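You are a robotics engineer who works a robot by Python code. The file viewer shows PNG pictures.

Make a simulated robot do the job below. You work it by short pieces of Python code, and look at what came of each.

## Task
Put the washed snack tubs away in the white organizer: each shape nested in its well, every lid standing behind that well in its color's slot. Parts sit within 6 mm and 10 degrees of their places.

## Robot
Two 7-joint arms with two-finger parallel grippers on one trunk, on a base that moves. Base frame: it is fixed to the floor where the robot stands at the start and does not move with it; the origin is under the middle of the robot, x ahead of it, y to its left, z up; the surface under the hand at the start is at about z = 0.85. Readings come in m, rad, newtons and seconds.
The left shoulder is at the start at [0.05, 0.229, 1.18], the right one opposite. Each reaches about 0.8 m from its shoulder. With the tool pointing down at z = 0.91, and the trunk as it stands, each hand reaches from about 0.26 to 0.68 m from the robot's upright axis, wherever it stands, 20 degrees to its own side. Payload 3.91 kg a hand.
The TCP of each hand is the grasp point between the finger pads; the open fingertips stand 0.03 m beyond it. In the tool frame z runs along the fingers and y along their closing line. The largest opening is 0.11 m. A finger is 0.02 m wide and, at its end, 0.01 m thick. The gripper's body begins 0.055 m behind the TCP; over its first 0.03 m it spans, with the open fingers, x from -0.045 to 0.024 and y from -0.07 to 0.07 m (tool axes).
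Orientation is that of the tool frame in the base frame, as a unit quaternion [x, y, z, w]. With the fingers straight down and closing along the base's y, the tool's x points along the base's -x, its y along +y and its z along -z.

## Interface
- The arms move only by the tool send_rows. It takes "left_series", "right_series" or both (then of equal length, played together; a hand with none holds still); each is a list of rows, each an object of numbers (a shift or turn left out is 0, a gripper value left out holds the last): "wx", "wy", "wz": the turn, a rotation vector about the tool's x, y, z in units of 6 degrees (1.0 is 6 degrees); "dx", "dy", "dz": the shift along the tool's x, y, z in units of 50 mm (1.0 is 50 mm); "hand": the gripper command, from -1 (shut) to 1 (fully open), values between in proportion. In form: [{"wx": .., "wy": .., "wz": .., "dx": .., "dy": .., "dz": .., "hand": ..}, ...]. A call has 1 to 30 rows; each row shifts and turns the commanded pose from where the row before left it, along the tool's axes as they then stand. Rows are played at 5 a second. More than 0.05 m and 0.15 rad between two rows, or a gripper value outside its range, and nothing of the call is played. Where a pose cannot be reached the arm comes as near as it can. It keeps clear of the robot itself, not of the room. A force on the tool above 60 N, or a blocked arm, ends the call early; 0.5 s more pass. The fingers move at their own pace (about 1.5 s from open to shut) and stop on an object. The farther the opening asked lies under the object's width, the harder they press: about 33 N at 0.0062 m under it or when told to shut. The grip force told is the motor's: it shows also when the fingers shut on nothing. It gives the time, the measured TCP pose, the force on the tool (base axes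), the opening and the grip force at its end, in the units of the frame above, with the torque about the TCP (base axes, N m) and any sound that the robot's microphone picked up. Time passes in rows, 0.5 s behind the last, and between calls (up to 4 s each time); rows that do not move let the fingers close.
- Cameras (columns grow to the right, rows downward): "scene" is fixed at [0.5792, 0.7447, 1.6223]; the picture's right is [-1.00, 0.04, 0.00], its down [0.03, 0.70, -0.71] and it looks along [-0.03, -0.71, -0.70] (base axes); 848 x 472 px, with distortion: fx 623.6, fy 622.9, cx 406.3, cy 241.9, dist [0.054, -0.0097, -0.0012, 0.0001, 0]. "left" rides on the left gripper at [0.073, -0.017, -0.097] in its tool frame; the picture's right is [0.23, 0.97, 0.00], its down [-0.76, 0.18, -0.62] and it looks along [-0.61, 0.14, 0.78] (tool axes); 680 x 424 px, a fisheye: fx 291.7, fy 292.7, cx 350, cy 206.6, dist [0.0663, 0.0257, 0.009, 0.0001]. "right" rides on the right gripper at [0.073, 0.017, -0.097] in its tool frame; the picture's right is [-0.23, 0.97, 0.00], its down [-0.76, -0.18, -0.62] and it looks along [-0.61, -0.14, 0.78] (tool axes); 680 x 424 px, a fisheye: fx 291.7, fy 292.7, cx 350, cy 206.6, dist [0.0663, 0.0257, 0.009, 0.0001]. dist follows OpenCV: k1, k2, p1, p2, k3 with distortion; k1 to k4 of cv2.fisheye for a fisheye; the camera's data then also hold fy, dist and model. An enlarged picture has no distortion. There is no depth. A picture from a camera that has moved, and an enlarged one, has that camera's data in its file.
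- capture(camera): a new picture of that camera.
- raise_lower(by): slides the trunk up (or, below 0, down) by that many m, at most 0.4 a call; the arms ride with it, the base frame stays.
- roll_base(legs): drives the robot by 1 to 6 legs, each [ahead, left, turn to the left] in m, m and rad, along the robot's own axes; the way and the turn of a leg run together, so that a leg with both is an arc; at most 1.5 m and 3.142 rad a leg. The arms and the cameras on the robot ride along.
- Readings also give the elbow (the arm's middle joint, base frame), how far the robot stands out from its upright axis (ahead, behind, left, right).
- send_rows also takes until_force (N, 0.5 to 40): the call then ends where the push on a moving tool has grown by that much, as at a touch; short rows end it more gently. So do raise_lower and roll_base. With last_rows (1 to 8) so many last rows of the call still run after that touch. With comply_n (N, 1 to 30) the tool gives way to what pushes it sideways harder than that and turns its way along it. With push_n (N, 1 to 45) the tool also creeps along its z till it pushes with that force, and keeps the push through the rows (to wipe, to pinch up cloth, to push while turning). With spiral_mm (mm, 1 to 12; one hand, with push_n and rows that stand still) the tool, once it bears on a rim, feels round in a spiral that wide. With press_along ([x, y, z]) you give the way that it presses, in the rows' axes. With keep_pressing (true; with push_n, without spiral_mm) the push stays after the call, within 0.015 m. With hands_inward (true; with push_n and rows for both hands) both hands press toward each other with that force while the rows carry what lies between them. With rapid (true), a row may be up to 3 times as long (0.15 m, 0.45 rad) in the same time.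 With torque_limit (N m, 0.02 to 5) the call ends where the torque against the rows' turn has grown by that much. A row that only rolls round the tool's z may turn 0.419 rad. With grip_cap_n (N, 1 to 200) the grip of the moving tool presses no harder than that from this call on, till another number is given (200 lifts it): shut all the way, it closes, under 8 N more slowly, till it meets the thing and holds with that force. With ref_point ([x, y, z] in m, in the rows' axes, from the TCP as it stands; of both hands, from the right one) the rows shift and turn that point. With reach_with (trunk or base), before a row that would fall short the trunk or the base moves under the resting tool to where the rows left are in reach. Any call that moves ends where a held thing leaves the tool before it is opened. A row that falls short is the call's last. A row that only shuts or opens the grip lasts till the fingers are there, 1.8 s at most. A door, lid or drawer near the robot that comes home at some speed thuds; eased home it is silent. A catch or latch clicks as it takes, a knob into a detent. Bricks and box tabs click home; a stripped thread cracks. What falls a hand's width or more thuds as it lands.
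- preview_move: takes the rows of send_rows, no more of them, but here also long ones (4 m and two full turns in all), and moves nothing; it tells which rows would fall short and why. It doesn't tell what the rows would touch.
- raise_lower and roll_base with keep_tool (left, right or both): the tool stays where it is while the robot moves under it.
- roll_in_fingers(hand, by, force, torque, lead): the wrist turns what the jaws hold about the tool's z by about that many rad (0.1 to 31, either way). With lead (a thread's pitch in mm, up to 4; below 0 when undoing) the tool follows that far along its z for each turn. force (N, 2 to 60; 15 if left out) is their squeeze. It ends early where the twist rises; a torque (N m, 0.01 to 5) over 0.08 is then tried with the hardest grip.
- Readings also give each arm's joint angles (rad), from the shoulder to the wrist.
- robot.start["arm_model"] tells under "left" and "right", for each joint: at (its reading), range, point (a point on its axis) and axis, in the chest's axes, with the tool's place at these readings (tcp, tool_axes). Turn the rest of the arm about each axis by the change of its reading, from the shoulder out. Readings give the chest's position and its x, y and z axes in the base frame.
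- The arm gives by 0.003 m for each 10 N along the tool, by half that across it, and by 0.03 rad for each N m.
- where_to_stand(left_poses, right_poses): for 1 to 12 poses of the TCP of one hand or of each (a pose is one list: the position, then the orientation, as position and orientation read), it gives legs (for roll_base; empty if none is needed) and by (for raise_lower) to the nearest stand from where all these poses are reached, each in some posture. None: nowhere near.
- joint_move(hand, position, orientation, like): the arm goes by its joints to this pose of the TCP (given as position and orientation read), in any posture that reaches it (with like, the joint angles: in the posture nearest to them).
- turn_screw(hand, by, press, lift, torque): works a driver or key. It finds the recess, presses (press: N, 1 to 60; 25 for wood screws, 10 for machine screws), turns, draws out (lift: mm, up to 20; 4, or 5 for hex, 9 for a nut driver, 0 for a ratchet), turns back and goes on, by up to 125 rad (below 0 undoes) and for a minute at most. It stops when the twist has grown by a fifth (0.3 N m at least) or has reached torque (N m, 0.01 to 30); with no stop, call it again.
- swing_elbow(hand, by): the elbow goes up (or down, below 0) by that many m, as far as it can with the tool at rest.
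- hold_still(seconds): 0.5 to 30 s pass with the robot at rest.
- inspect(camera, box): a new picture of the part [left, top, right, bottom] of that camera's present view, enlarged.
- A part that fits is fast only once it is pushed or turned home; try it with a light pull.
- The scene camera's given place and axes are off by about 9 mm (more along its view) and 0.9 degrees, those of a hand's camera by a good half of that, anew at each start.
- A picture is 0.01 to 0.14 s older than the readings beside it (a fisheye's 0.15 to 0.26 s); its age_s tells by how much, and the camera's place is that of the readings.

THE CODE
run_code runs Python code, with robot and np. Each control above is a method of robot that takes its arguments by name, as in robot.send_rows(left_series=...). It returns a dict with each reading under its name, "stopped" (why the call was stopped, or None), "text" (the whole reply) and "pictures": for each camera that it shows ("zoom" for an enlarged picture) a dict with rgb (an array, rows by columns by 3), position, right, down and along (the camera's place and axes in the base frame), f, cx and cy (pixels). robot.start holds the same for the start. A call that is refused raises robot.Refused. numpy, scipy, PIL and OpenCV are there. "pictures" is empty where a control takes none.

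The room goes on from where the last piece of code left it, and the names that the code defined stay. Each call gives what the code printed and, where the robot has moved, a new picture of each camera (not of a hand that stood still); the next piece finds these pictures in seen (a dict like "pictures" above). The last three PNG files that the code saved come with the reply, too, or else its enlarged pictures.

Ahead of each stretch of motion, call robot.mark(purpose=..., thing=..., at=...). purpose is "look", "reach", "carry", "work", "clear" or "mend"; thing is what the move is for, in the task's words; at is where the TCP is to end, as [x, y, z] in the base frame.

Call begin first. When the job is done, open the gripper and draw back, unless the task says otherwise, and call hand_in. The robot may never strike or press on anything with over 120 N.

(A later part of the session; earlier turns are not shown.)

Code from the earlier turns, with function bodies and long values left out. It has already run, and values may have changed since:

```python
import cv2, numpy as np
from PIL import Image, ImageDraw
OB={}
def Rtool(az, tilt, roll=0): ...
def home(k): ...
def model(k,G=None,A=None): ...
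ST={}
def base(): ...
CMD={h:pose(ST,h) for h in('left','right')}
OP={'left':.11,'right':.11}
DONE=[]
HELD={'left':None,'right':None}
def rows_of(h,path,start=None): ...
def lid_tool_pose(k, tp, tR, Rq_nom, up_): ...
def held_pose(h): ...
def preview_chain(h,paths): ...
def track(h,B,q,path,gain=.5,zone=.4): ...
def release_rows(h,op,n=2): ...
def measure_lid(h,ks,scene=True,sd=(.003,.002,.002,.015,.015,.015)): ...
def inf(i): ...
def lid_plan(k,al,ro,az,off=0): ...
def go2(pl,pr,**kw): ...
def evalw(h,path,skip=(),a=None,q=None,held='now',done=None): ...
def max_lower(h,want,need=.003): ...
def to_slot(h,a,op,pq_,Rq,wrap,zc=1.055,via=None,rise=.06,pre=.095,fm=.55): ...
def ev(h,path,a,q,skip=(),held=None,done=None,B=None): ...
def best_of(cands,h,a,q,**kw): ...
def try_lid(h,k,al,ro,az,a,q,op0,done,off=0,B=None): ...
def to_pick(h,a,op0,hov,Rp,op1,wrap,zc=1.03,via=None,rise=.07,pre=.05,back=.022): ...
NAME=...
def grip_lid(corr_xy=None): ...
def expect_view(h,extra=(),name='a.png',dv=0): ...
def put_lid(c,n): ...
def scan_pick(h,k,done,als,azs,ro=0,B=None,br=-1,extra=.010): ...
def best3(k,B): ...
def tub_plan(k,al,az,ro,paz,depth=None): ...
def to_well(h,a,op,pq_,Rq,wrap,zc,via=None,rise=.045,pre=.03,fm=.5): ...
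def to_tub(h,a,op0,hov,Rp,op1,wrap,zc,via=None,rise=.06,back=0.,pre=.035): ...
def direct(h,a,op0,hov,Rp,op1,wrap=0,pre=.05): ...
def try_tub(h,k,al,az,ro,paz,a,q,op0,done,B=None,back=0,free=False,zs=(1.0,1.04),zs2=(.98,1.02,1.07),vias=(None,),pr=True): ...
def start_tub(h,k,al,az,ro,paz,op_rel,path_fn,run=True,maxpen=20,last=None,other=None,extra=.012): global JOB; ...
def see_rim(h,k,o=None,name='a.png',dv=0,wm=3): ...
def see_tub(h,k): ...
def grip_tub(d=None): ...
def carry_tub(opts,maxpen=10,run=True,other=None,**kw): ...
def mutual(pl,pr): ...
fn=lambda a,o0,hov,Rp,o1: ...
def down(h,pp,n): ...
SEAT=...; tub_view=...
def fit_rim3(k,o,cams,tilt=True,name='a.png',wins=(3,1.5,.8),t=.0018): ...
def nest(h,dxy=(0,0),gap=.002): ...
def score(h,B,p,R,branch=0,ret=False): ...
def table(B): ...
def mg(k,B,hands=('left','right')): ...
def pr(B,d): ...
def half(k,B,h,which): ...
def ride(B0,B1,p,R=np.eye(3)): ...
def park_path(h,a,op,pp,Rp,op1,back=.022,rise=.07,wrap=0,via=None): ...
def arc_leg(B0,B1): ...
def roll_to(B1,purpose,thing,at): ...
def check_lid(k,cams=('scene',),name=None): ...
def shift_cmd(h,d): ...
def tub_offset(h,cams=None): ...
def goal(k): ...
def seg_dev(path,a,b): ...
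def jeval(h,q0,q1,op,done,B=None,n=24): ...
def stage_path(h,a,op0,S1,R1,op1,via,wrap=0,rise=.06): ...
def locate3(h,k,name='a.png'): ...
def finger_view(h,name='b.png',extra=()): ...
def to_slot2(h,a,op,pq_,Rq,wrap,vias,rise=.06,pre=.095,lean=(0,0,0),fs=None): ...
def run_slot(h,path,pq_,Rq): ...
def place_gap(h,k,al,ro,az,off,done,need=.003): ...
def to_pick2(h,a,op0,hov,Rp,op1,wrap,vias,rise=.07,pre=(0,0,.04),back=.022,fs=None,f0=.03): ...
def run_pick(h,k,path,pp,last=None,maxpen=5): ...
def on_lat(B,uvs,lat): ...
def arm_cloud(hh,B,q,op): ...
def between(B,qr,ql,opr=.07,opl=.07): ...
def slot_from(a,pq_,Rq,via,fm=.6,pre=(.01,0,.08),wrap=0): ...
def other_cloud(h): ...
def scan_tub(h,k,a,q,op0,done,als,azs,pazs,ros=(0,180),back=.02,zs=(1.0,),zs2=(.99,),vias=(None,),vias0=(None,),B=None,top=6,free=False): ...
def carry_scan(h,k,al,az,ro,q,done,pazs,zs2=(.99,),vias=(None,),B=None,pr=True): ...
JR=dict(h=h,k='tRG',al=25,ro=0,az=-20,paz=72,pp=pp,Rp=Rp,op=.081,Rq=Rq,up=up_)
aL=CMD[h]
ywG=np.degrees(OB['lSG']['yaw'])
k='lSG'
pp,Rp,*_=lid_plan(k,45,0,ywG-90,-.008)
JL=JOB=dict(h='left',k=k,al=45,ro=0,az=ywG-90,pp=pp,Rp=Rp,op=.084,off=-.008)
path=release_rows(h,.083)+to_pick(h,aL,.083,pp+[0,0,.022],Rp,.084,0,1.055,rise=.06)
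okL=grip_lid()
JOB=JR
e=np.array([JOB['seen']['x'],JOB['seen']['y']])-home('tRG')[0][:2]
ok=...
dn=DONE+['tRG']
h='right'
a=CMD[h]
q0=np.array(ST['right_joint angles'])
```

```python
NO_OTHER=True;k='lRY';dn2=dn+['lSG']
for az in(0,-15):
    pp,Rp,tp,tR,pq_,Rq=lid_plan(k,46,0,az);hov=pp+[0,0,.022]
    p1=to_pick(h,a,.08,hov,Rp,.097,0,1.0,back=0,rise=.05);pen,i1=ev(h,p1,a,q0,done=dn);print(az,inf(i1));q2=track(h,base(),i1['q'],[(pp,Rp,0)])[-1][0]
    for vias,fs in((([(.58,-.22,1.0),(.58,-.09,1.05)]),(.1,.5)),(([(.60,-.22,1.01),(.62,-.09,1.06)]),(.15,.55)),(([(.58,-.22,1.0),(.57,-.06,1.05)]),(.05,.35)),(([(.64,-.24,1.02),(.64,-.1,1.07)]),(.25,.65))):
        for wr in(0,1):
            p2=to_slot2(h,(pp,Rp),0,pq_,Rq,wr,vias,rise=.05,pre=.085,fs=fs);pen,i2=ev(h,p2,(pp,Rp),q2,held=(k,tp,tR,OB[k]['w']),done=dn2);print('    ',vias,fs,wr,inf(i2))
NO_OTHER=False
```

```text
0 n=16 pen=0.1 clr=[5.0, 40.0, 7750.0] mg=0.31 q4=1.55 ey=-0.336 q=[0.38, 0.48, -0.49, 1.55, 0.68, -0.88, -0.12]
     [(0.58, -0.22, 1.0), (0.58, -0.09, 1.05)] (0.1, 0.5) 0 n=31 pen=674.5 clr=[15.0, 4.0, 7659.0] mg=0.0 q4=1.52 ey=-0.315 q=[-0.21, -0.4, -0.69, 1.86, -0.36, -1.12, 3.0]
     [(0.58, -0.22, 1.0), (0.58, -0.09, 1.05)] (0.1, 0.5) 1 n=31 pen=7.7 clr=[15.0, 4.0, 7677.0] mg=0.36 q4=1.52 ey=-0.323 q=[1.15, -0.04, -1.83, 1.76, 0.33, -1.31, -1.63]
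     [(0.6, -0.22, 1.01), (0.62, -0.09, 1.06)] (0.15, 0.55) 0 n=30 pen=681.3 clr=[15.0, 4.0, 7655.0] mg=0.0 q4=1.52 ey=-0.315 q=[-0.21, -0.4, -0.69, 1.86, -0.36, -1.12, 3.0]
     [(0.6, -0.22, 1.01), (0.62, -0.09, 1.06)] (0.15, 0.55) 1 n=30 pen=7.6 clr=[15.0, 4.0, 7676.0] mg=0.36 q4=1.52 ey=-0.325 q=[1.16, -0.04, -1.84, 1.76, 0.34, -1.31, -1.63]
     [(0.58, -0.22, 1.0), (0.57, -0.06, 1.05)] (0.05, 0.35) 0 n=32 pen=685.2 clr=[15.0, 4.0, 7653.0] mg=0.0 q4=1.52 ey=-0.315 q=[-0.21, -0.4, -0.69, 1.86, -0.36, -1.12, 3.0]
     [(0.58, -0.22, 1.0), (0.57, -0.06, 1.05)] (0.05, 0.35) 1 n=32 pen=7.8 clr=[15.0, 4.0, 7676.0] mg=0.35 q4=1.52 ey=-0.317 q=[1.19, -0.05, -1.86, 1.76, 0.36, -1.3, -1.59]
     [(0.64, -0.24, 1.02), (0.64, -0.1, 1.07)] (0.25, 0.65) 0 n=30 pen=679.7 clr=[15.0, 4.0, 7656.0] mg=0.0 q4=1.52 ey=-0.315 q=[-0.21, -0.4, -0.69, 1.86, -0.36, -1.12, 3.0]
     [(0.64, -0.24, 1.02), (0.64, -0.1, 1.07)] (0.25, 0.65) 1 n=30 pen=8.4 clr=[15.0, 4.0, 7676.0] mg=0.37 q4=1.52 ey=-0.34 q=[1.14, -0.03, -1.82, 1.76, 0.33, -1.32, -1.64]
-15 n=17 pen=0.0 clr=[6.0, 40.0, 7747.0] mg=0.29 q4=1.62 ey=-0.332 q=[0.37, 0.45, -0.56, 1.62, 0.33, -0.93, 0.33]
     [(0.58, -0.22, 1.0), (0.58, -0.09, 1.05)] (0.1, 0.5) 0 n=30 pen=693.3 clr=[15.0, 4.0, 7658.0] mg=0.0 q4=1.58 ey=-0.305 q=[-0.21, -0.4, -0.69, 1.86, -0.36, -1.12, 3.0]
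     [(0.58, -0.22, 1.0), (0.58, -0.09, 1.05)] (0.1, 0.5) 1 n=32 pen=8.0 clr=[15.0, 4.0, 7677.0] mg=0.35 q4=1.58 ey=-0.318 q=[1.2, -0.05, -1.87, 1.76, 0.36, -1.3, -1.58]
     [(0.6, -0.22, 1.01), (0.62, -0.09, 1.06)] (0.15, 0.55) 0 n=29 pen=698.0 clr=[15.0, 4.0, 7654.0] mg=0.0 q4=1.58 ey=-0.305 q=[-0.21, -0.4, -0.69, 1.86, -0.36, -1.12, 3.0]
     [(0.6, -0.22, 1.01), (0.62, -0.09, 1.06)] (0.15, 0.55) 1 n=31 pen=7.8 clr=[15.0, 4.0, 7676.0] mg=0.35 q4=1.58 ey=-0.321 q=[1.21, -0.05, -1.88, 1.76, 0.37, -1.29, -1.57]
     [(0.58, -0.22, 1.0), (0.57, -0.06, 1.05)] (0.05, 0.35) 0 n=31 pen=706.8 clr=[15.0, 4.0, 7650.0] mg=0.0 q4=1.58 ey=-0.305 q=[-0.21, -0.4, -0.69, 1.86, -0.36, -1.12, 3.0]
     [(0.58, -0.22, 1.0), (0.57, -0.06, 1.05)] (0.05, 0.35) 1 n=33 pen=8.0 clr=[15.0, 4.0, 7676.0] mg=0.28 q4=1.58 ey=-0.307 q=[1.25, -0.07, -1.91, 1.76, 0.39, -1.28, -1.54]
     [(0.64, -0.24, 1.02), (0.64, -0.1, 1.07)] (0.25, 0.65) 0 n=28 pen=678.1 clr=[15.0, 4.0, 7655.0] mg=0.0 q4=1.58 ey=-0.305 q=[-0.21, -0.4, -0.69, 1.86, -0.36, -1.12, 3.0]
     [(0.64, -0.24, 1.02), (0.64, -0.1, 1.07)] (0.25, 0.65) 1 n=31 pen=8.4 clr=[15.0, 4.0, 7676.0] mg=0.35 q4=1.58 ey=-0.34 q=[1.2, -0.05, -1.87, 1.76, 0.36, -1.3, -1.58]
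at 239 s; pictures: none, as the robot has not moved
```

```python
DONE.append('tRG');k='lRY';pp,Rp,*_=lid_plan(k,46,0,0);JR=dict(h='right',k=k,al=46,ro=0,az=0,pp=pp,Rp=Rp,op=.097,off=0);NO_OTHER=True
pR=release_rows('right',.08)+to_pick('right',CMD['right'],.08,pp+[0,0,.022],Rp,.097,0,1.0,back=0,rise=.05);iR=evalw('right',pR)
_,tp,tR,_=HELD['left'];pqL,RqL=lid_tool_pose('lSG',tp,tR,Rtool(.7,45,180),.036)
pL,iL=best_of([((zc,pre,v),to_slot('left',CMD['left'],OP['left'],pqL,RqL,0,zc,v,pre=pre)) for zc in(1.06,1.08) for pre in(.08,.095) for v in(None,(.72,-.08))],'left',CMD['left'],np.array(ST['left_joint angles']),held=HELD['left'],done=DONE);iL=evalw('left',pL);NO_OTHER=False
pL=pL+[pL[-1]];m=mutual(pL,pR)
if m>.06 and iR['pen']<4 and iL['pen']<6 and preview_chain('left',[pL,[(pqL-[0,0,.034],RqL,0)]]) and preview_chain('right',[pR,[(pp,Rp,.097)]]):
    robot.mark(purpose='clear',thing=NAME['tRG'],at=[float(x) for x in pR[4][0]]);robot.mark(purpose='carry',thing=NAME['lSG'],at=[float(x) for x in pqL-[0,0,.036]]);r=go2(pL,pR)
    if not r['stopped']:
        JR['seen']=locate3('right','lRY',name='b.png');JOB=JL;c,n=measure_lid('left',['sSG','sRY','sRG','sSB'],scene=False)
```

```text
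n=17 pen=0.1 clr=[3.0, 40.0, 7750.0] mg=0.31 q4=1.55 ey=-0.336 q=[0.38, 0.48, -0.49, 1.55, 0.68, -0.88, -0.12]
   hand [2, 7, 26, 40, 40, 40, 40, 40, 40, 40, 40, 40, 40, 32, 22, 21, 15]
n=23 pen=2.4 clr=[14.0, 4.0, 7340.0] mg=0.31 q4=0.75 ey=0.082 q=[1.57, -0.03, -2.19, 1.84, 0.92, -1.63, -0.55]
   hand [14, 15, 24, 40, 40, 40, 40, 40, 40, 40, 40, 40, 40, 40, 40, 40, 40, 40, 40, 40, 26, 15, 14]
   held [7, 29, 31, 40, 40, 40, 40, 40, 40, 40, 40, 40, 40, 35, 31, 34, 37, 40, 34, 17, 13, 13, 10]
mutual 0.15 right elbow y -0.336
preview: left hand would fall short: row 18, 19, 20, 21, 22, 23, 25 (row 18: the arm would meet the other arm; short by 0.014 m and 0.087 rad; the last pose is in reach with the trunk moved by -0.2 m; with reach_with the robot looks for a place from which the rows are in reach) ('ends at rows', [24, 25])
at 239 s; pictures: scene
```

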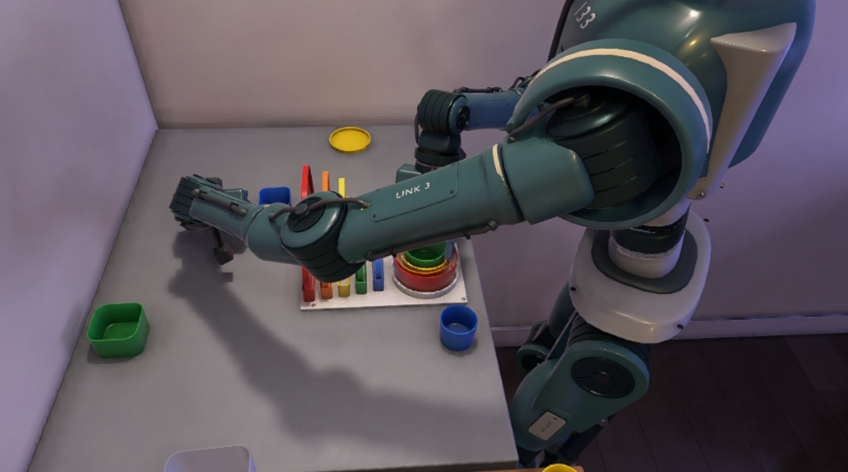

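```python
def preview2(pl,pr,el=None,er=None):
    n=max(len(pl),len(pr));pl=pl+[pl[-1]]*(n-len(pl))+[el or pl[-1]];pr=pr+[pr[-1]]*(n-len(pr))+[er or pr[-1]]
    t=robot.preview_move(left_series=rows_of('left',pl[:30]),right_series=rows_of('right',pr[:30]))['text'];print('preview:',t);return 'short' not in t
if preview2(pL,pR,(pqL-[0,0,.034],RqL,0),(pp,Rp,.097)):
    robot.mark(purpose='clear',thing=NAME['tRG'],at=[float(x) for x in pR[4][0]]);robot.mark(purpose='carry',thing=NAME['lSG'],at=[float(x) for x in pqL-[0,0,.036]]);r=go2(pL,pR)
    if not r['stopped']:
        JR['seen']=locate3('right','lRY',name='b.png');JOB=JL;c,n=measure_lid('left',['sSG','sRY','sRG','sSB'],scene=False)
```

```text
preview: every row is in reach
t=243.7 left stopped=None p=[ 0.5728 -0.0899  0.9515] err=[-0.3 -1.2  0.8] rot=[-0.11 -0.28 -0.13] F=[0.3, 1.1, -0.5] open=0.0726 grip=32.9 q=[ 1.56 -0.02 -2.18  1.83  0.91 -1.64 -0.56] E=[0.616, 0.0831, 1.256] chest=[0.2014, 0.0863, 1.2695]
  > left joints allow a turn about the tool's z of: [2.618, -4.014]
  > right joints allow a turn about the tool's z of: [2.094, -5.236]
  > stops so far: 1
t=243.7 right stopped=None p=[ 0.6029 -0.3559  0.9004] err=[ 1.6 -1.7 -0.3] rot=[-0.18 -0.16  0.42] F=[-0.2, 0.6, -0.8] open=0.0965 grip=0.0 q=[ 0.36  0.43 -0.44  1.54  0.67 -0.91 -0.19] E=[0.1716, -0.302, 1.0088] chest=[0.2014, 0.0863, 1.2695]
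  > left joints allow a turn about the tool's z of: [2.618, -4.014]
  > right joints allow a turn about the tool's z of: [2.094, -5.236]
  > stops so far: 1
lRY fit d [-0.2  2.1  0.9] rot [0.2 0.  0. ] n [101] med 0.05
localize left [ 3.6  0.2 -4.6] [-0.09  0.07 -0.01] [24, 134, 57, 6] med 0.1
by grasp: lSG centre off [-0.1 -2.7 41.1] bottom x off 0.0 yaw 0.0 lean -0.1 spin 0.1
lSG fit d [0.5 0.2 0.3] rot [ 1.1 -0.2 -0.2] n [60] med 0.08
lSG centre off [ 0.4 -2.5 41.4] bottom x off 0.6 yaw -0.2 lean -0.3 spin 1.2
at 244 s; pictures: scene, right, left, b.png, a.png
```

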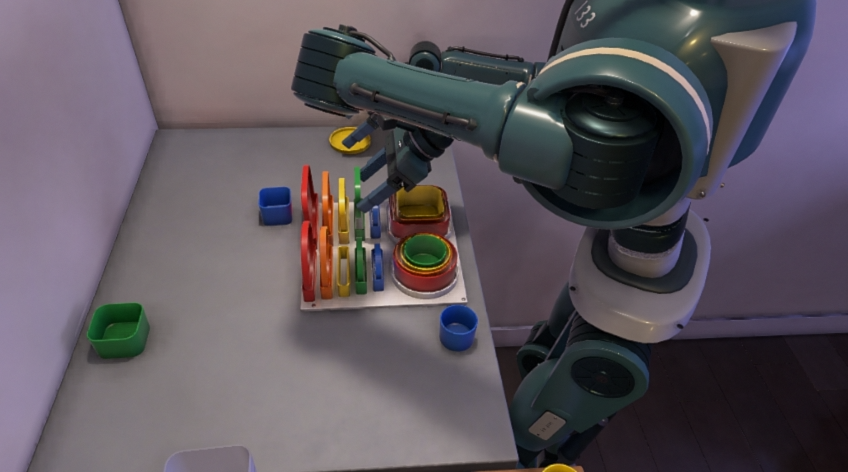

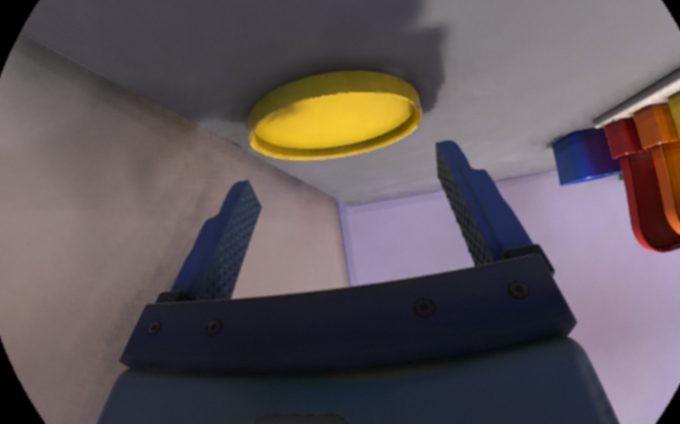

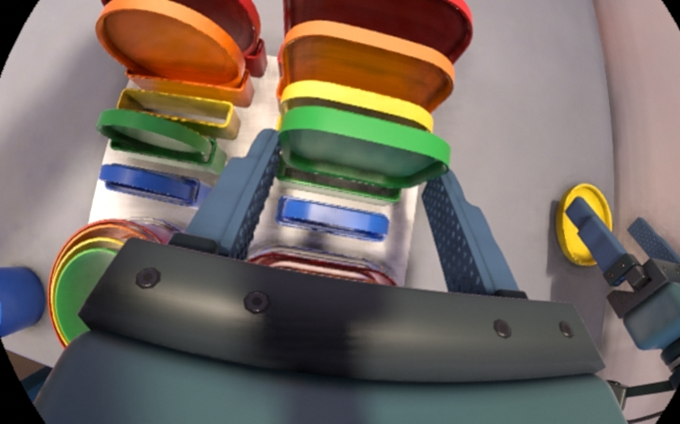

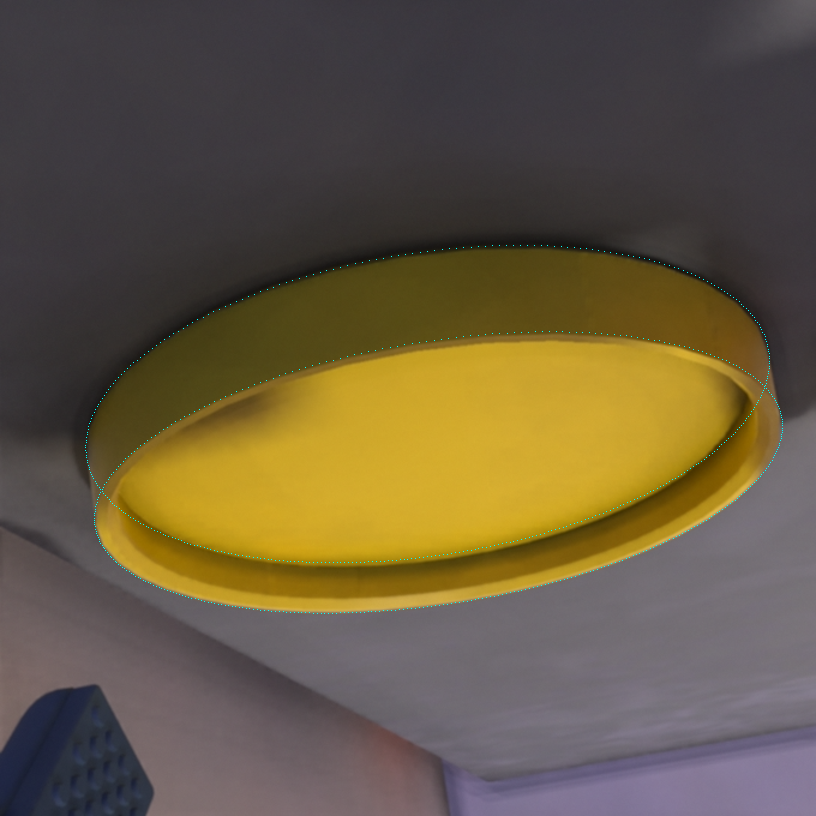

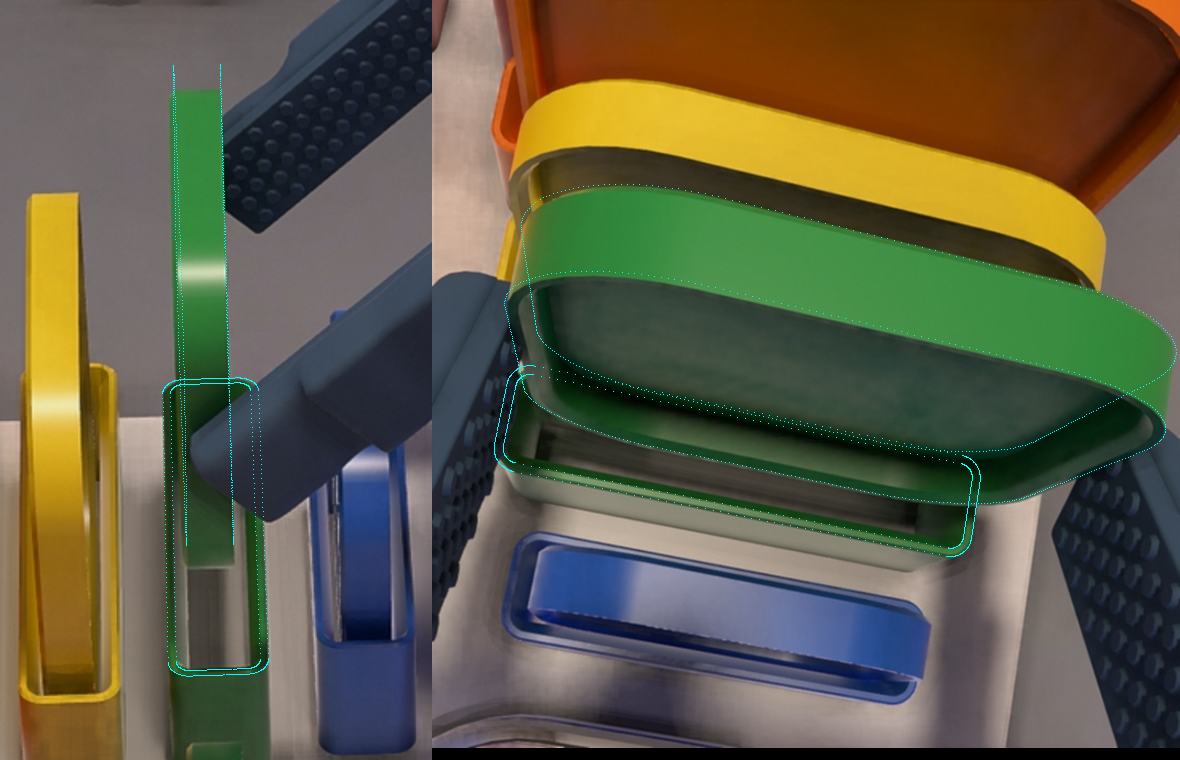

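```python
expect_view('left',extra=['lSB','lSY'])
```

```text
at 244 s; pictures: a.png
```

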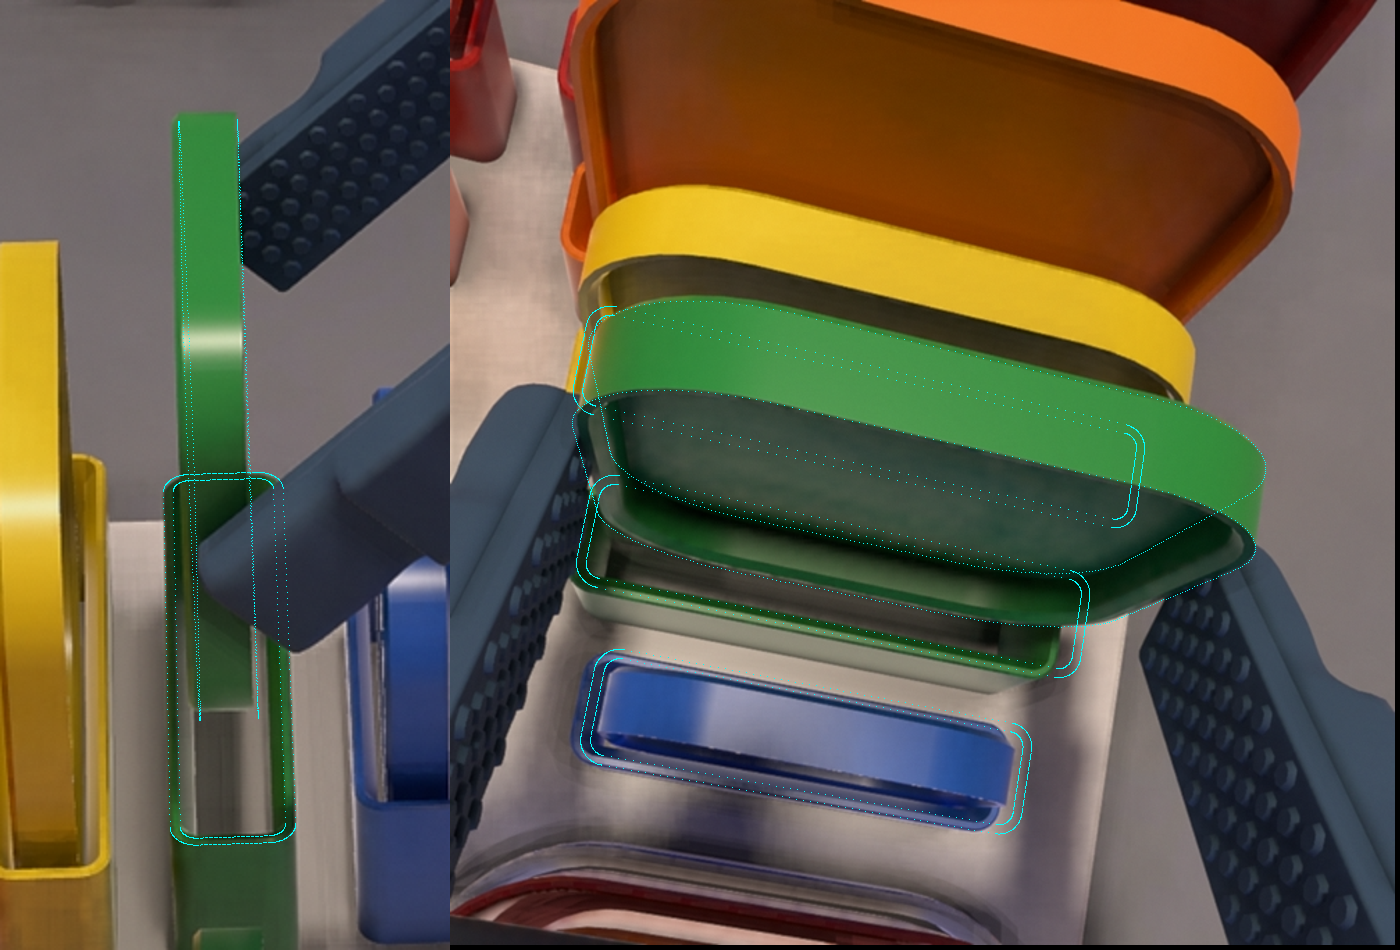

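```python
h='left';JOB=JL;shift_cmd(h,[.2,-1.9,1.0]);r=put_lid(np.array([.0002,-.0019,.037]),np.array([1.,0,0]));expect_view(h,extra=['lSB'])
```

```text
lower 0.036 of 0.037
t=245.8 left stopped=None p=[ 0.5716 -0.0871  0.9144] err=[-1.5  1.6 -1.3] rot=[ 0.05 -0.03  0.06] F=[-0.4, 0.2, -0.4] open=0.0726 grip=33.3 q=[ 1.49 -0.05 -2.25  1.76  0.86 -1.59 -0.53] E=[0.6078, 0.0764, 1.2293] chest=[0.2013, 0.0863, 1.2694]
  > left joints allow a turn about the tool's z of: [2.618, -4.712]
  > stops so far: 1
at 246 s; pictures: scene, left, a.png
```

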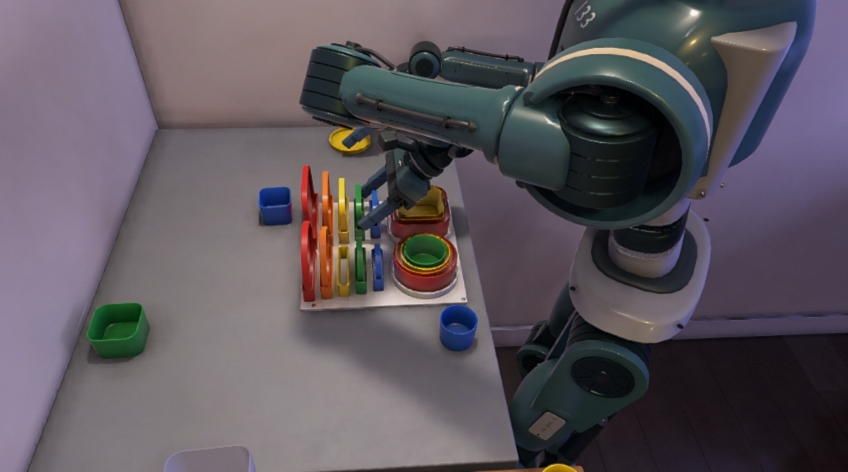

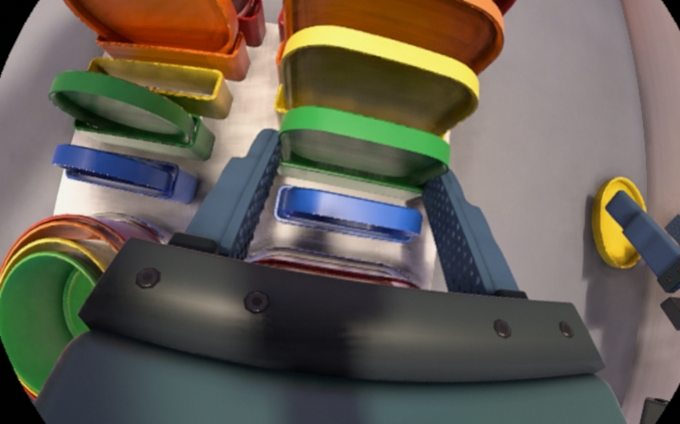

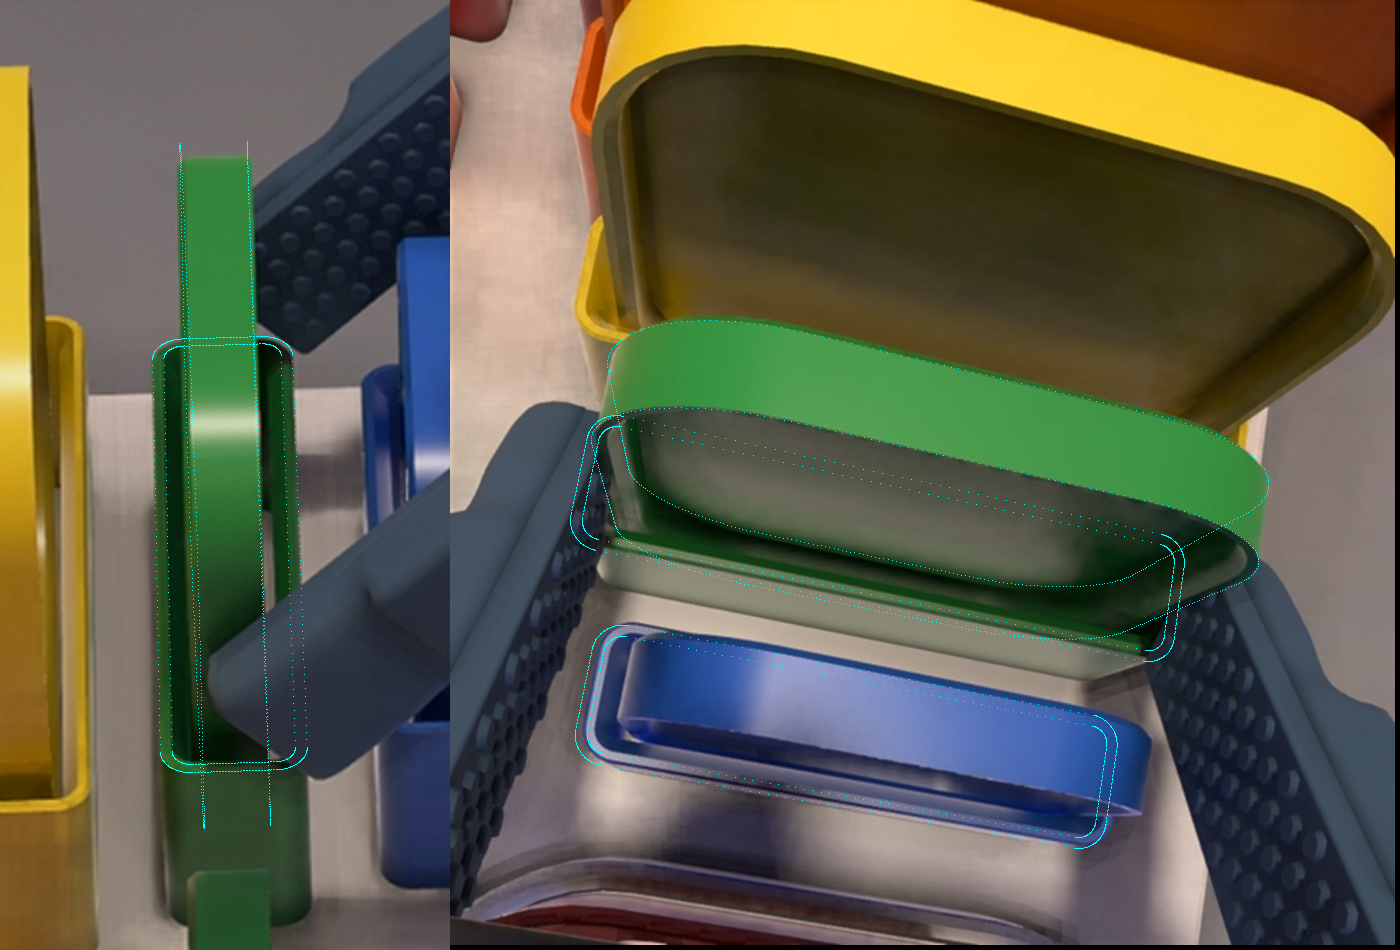

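```python
HELD['left']=None;dn=DONE+['lSG'];h='left';aL=CMD[h];qL=np.array(ST['left_joint angles']);NO_OTHER=True
y1=np.degrees(OB['tSG']['yaw']);y2=np.degrees(OB['tSB']['yaw'])
o1=scan_tub(h,'tSG',aL,qL,.083,dn+['lRY'],(15,25),(y1,y1-90),(0,-90,90,180),back=.022,zs=(1.05,),zs2=(1.05,1.07),vias=(None,),top=5)
NO_OTHER=False
```

```text
18.3 tSG left (25, np.float64(1.5), 180, -90) 
      n=18 pen=3.9 clr=[4.0, 40.0, 7291.0] mg=0.33 q4=1.09 ey=0.078 q=[1.56, 0.76, -2.16, 1.09, 1.42, -0.79, -2.05] opt=(0, 1.05, None) 
      n=18 pen=0.0 clr=[26.0, 4.0, 7272.0] mg=0.26 q4=1.07 ey=0.201 q=[1.68, 0.39, -2.1, 2.18, 0.96, -0.84, -2.13] opt=(0, 1.07, None)
18.4 tSG left (25, np.float64(1.5), 180, 90) 
      n=18 pen=3.9 clr=[4.0, 40.0, 7291.0] mg=0.33 q4=1.09 ey=0.078 q=[1.56, 0.76, -2.16, 1.09, 1.42, -0.79, -2.05] opt=(0, 1.05, None) 
      n=18 pen=0.1 clr=[26.0, 4.0, 7297.0] mg=0.35 q4=1.07 ey=0.076 q=[1.63, -0.05, -1.99, 1.54, 1.86, -1.53, 0.47] opt=(0, 1.07, None)
18.8 tSG left (25, np.float64(1.5), 180, 0) 
      n=18 pen=3.9 clr=[4.0, 40.0, 7291.0] mg=0.33 q4=1.09 ey=0.078 q=[1.56, 0.76, -2.16, 1.09, 1.42, -0.79, -2.05] opt=(0, 1.05, None) 
      n=19 pen=0.1 clr=[26.0, 4.0, 7284.0] mg=0.37 q4=1.06 ey=0.081 q=[1.69, -0.03, -2.04, 1.97, 1.25, -1.46, -0.54] opt=(0, 1.07, None)
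22.6 tSG left (25, np.float64(1.5), 180, 180) 
      n=18 pen=3.9 clr=[4.0, 40.0, 7291.0] mg=0.33 q4=1.09 ey=0.078 q=[1.56, 0.76, -2.16, 1.09, 1.42, -0.79, -2.05] opt=(0, 1.05, None) 
      n=28 pen=0.3 clr=[26.0, 4.0, 7306.0] mg=0.33 q4=1.07 ey=0.163 q=[1.72, 0.26, -2.11, 1.74, 2.14, -0.95, 1.68] opt=(0, 1.07, None)
23.2 tSG left (25, np.float64(1.5), 0, -90) 
      n=29 pen=4.3 clr=[4.0, 40.0, 7308.0] mg=0.3 q4=1.09 ey=0.079 q=[1.32, 0.82, -1.69, 1.09, 1.16, -0.96, 1.02] opt=(1, 1.05, None) 
      n=18 pen=0.1 clr=[40.0, 4.0, 7295.0] mg=0.26 q4=1.07 ey=0.235 q=[1.38, 0.5, -1.8, 2.18, 0.93, -1.09, 0.8] opt=(0, 1.07, None)
at 246 s; pictures: none, as the robot has not moved
```

```python
DONE.append('lSG')
start_tub('left','tSG',25,y1,180,0,.083,lambda a,op0,hov,Rp,op1:to_tub('left',a,op0,hov,Rp,op1,0,1.06,back=.022,rise=.07),last=NAME['lSG'],maxpen=8);JL=JOB
Image.open('a.png').save('b.png')
JOB=JR;h='right';robot.mark(purpose='reach',thing=NAME['lRY'],at=[float(x) for x in JR['pp']]);p1,R1=locate3(h,'lRY',name=None);e=(p1-home('lRY')[0])*1000
shift_cmd(h,[-e[0]*.6+.4,-e[1]*.85,-.3]);ok=grip_lid((0,0));print(ok)
```

```text
n=19 pen=4.0 clr=[4.0, 40.0, 144.0] mg=0.32 q4=1.09 ey=0.079 q=[1.56, 0.76, -2.16, 1.09, 1.42, -0.79, -2.05]
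   hand [4, 4, 7, 26, 40, 40, 40, 40, 40, 40, 40, 40, 40, 40, 40, 40, 30, 20, 13]
preview: every row is in reach 
t=250.2 left stopped=None p=[0.9442 0.1451 0.9361] err=[-0.3  0.7 -0.9] rot=[ 0.04 -0.07 -0.1 ] F=[-0.1, -0.2, -0.7] open=0.0794 grip=0.1 q=[ 1.52  0.77 -2.1   1.09  1.37 -0.8  -2.05] E=[0.6673, 0.3169, 1.2501] chest=[0.2007, 0.0868, 1.2729]
  > left joints allow a turn about the tool's z of: [0.873, -5.061]
  > stops so far: 1
tSG left rim d [-1.  -1.4 -1.7] yaw 1.7 n 96 med 0.07
lRY fit d [-0.2  2.2  1.1] rot [0.2 0.  0. ] n [103] med 0.04
t=251.7 right stopped=None p=[ 0.6023 -0.3538  0.8785] err=[ 1.   0.4 -0.2] rot=[-0.18 -0.16  0.42] F=[1.1, 0.0, -0.8] open=0.0965 grip=0.1 q=[ 0.35  0.42 -0.45  1.48  0.67 -0.84 -0.22] E=[0.1696, -0.2978, 1.008] chest=[0.2006, 0.0869, 1.2729]
  > right joints allow a turn about the tool's z of: [2.094, -5.411]
  > stops so far: 1
t=252.5 right stopped=None p=[ 0.6024 -0.354   0.8784] err=[ 1.1  0.2 -0.3] rot=[-0.18 -0.16  0.42] F=[0.2, 0.0, 0.2] open=0.0845 grip=33.5 q=[ 0.35  0.42 -0.45  1.48  0.67 -0.84 -0.22] E=[0.1696, -0.2978, 1.008] chest=[0.2006, 0.0869, 1.2729]
  > right joints allow a turn about the tool's z of: [2.094, -5.411]
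  > stops so far: 1
lRY fit d [-1.1  0.4 -0.2] rot [ 0.1 -0.  -0. ] n [85] med 0.07
in tool frame [11.6  0.4 30. ] axis [-0.719 -0.002 -0.695] xaxis [-0.695 -0.     0.719]
world diff [-1.1  0.4 -0.2]
True
at 253 s; pictures: scene, right, left, b.png, a.png
```

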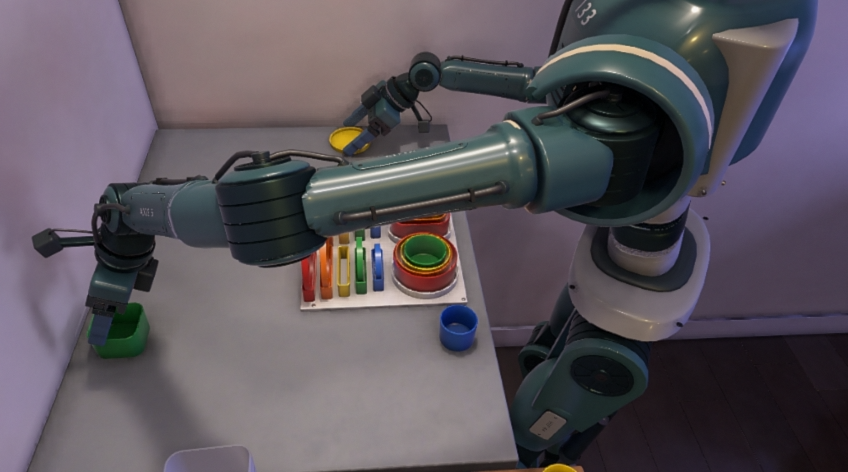

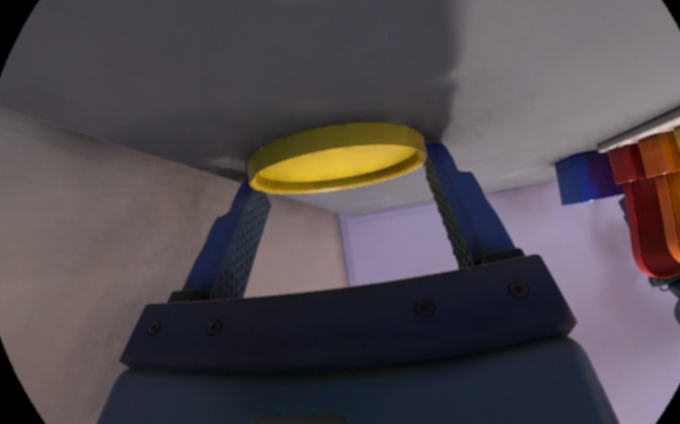

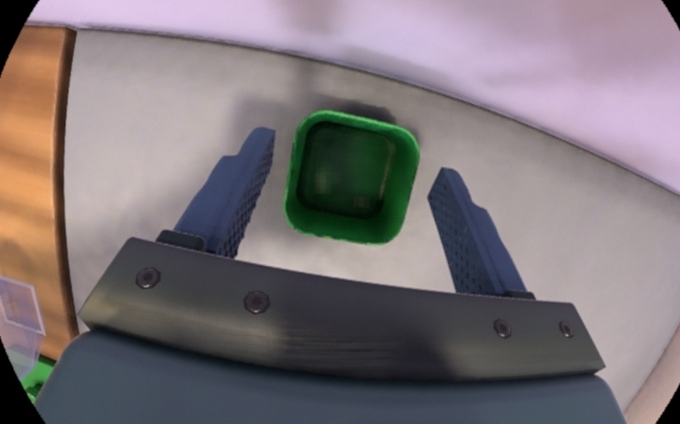

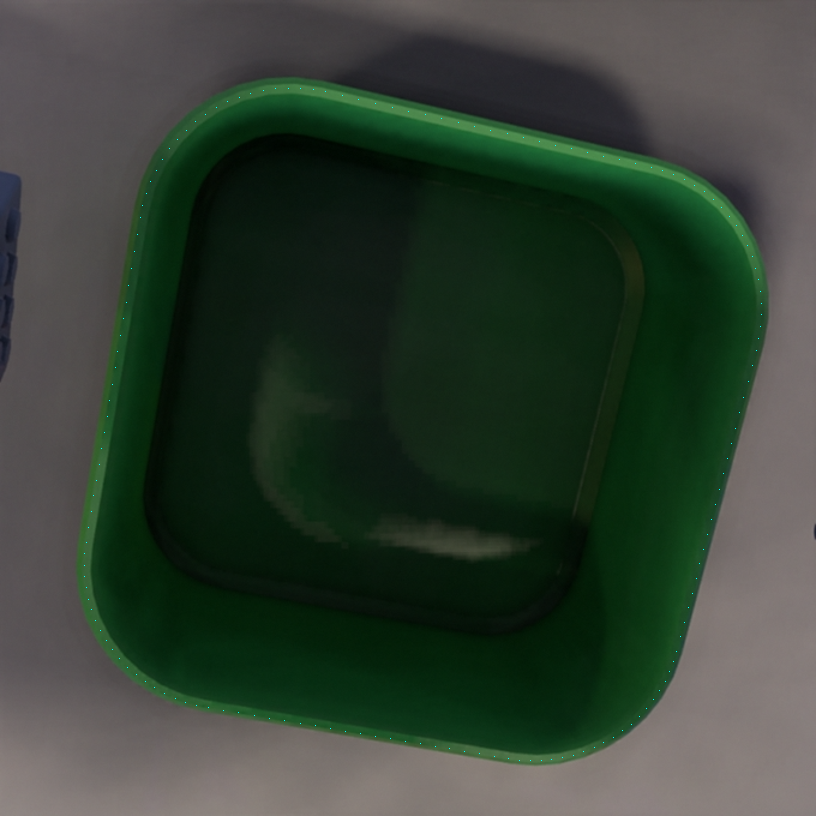

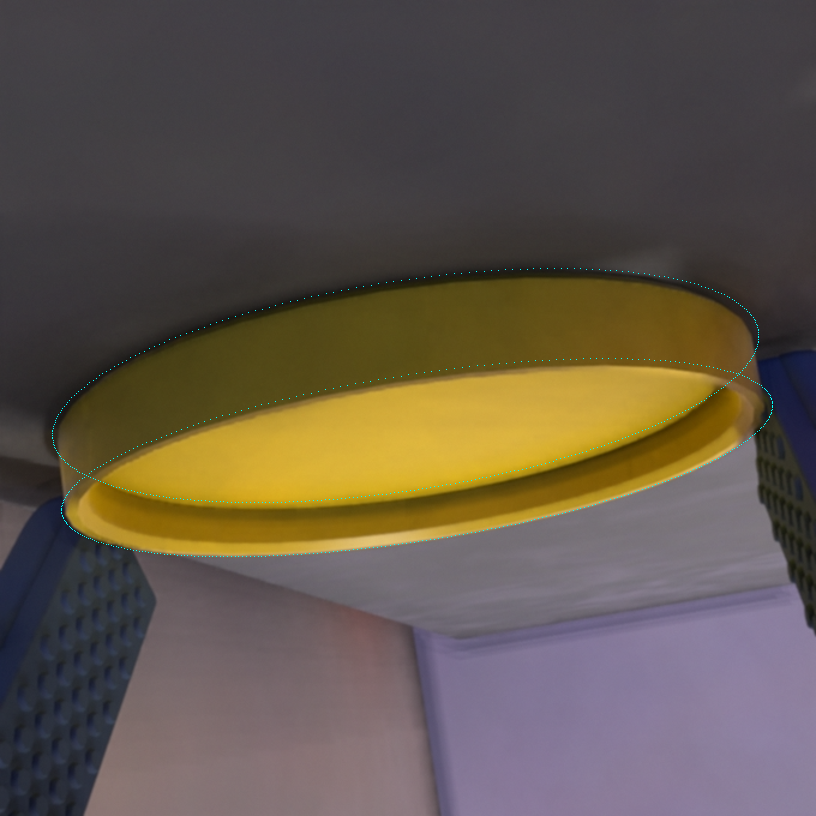

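```python
h='right';k='lRY';_,tp,tR,_=HELD[h];pq_,Rq=lid_tool_pose(k,tp,tR,Rtool(.7,44,180),.036)
path,i=best_of([((wr,pre,fs),to_slot2(h,CMD[h],OP[h],pq_,Rq,wr,[(.60,-.22,1.01),(.615,-.09,1.065)],rise=.05,pre=pre,fs=fs)) for wr in(0,1) for pre in(.085,.095) for fs in((.17,.58),(.22,.62))],h,CMD[h],np.array(ST[h+'_joint angles']),held=HELD[h],done=DONE);i=evalw(h,path)
if i['pen']<10 and run_slot(h,path,pq_,Rq): expect_view(h,extra=['lRG','lRB','lRO'])
```

```text
n=30 pen=6.6 clr=[15.0, 4.0, 194.0] mg=0.37 q4=1.5 ey=-0.32 q=[1.11, -0.03, -1.81, 1.75, 0.31, -1.31, -1.67]
   hand [25, 28, 40, 40, 40, 40, 40, 40, 40, 40, 40, 40, 40, 40, 40, 40, 40, 40, 40, 40, 40, 40, 40, 40, 40, 40, 40, 24, 16, 14]
   held [8, 31, 40, 40, 40, 40, 40, 40, 40, 39, 36, 36, 38, 40, 40, 40, 40, 40, 40, 40, 40, 40, 40, 40, 38, 27, 15, 12, 14, 10]
preview: every row is in reach 
t=259.0 right stopped=None p=[0.5981 0.038  0.9493] err=[-1.5  2.1 -0.2] rot=[0.06 0.21 0.06] F=[-0.3, 1.2, 0.3] open=0.0845 grip=33.1 q=[ 1.13 -0.04 -1.81  1.75  0.32 -1.32 -1.66] E=[0.3849, -0.2523, 1.1318] chest=[0.2013, 0.0861, 1.2698]
  > right joints allow a turn about the tool's z of: [2.269, -2.094]
  > stops so far: 1
at 259 s; pictures: scene, right, a.png
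```

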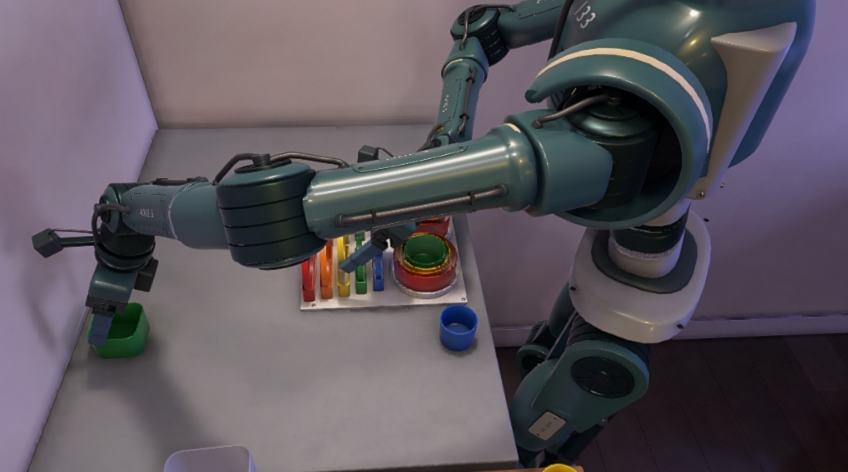

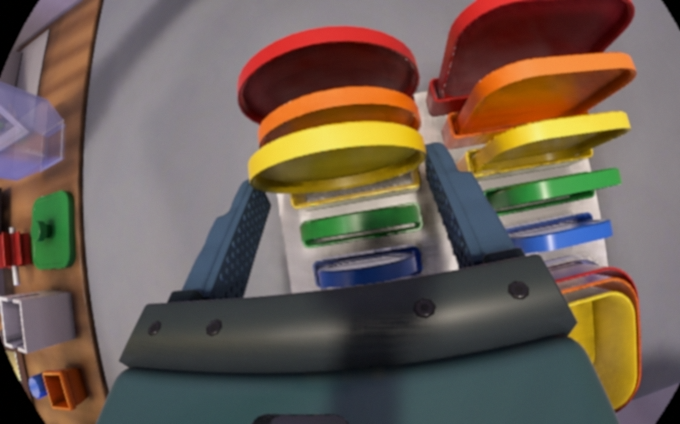

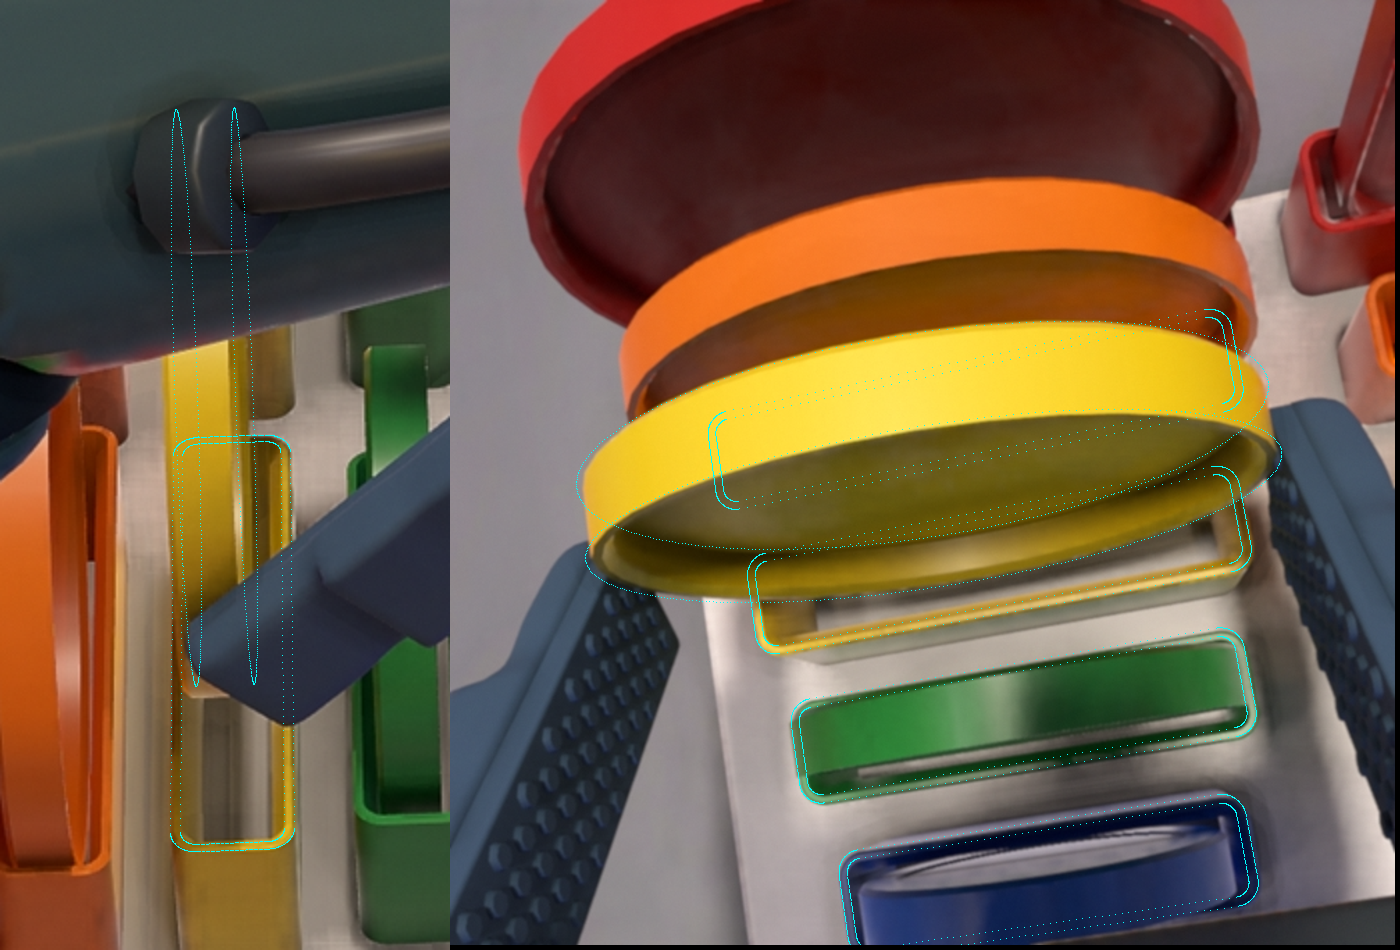

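```python
JOB=JR;shift_cmd(h,[.5,.4,-.8]);r=put_lid(np.array([.0005,.0004,.035]),np.array([1.,0,0]));expect_view(h,extra=['lRG'],name='b.png')
JOB=JL;robot.mark(purpose='reach',thing=NAME['tSG'],at=[float(x) for x in JL['pp']]);see_tub('left','tSG')
e=(np.array([JOB['seen']['x'],JOB['seen']['y']])-home('tSG')[0][:2])*1000;shift_cmd('left',[-e[0]*.7,-e[1]*.85,.3]);ok=grip_tub(np.zeros(3));print(ok)
k='tSG';pl,Rl=held_pose('left');fit_rim3(k,dict(model(k),x=pl[0],y=pl[1],z=pl[2],yaw=np.arctan2(Rl[1,0],Rl[0,0])),[('left',0)],tilt=False)
```

```text
lower 0.034 of 0.035
t=260.9 right stopped=None p=[0.5994 0.0368 0.9149] err=[-0.2  0.9  0.2] rot=[0.06 0.1  0.06] F=[0.0, 0.4, -1.1] open=0.0845 grip=32.8 q=[ 1.07 -0.04 -1.86  1.68  0.26 -1.26 -1.63] E=[0.3767, -0.2445, 1.1158] chest=[0.2013, 0.0861, 1.2698]
  > right joints allow a turn about the tool's z of: [2.269, -2.094]
  > stops so far: 1
tSG left rim d [-1.  -1.   2.7] yaw 1.7 n 89 med 0.06
t=262.4 left stopped=None p=[0.9432 0.1435 0.9152] err=[-1.3 -0.9 -1.8] rot=[ 0.07 -0.18 -0.21] F=[0.0, 0.7, -0.3] open=0.0794 grip=0.0 q=[ 1.48  0.75 -2.09  1.05  1.37 -0.77 -2.05] E=[0.6635, 0.3108, 1.2369] chest=[0.2013, 0.0861, 1.2698]
  > left joints allow a turn about the tool's z of: [0.873, -5.061]
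  > stops so far: 1
t=263.4 left stopped=None p=[0.9432 0.1443 0.9165] err=[-1.3 -0.1 -0.5] rot=[ 0.07 -0.18 -0.21] F=[0.2, -0.5, 0.4] open=0.0669 grip=33.4 q=[ 1.48  0.75 -2.09  1.06  1.36 -0.77 -2.05] E=[0.6633, 0.3122, 1.2401] chest=[0.2013, 0.086, 1.2698]
  > left joints allow a turn about the tool's z of: [0.873, -5.061]
  > stops so far: 1
True
tSG rim off [-0.7 -0.   2.4] rot [0.  0.  0.1] [87]
at 263 s; pictures: scene, right, left, b.png, a.png
```

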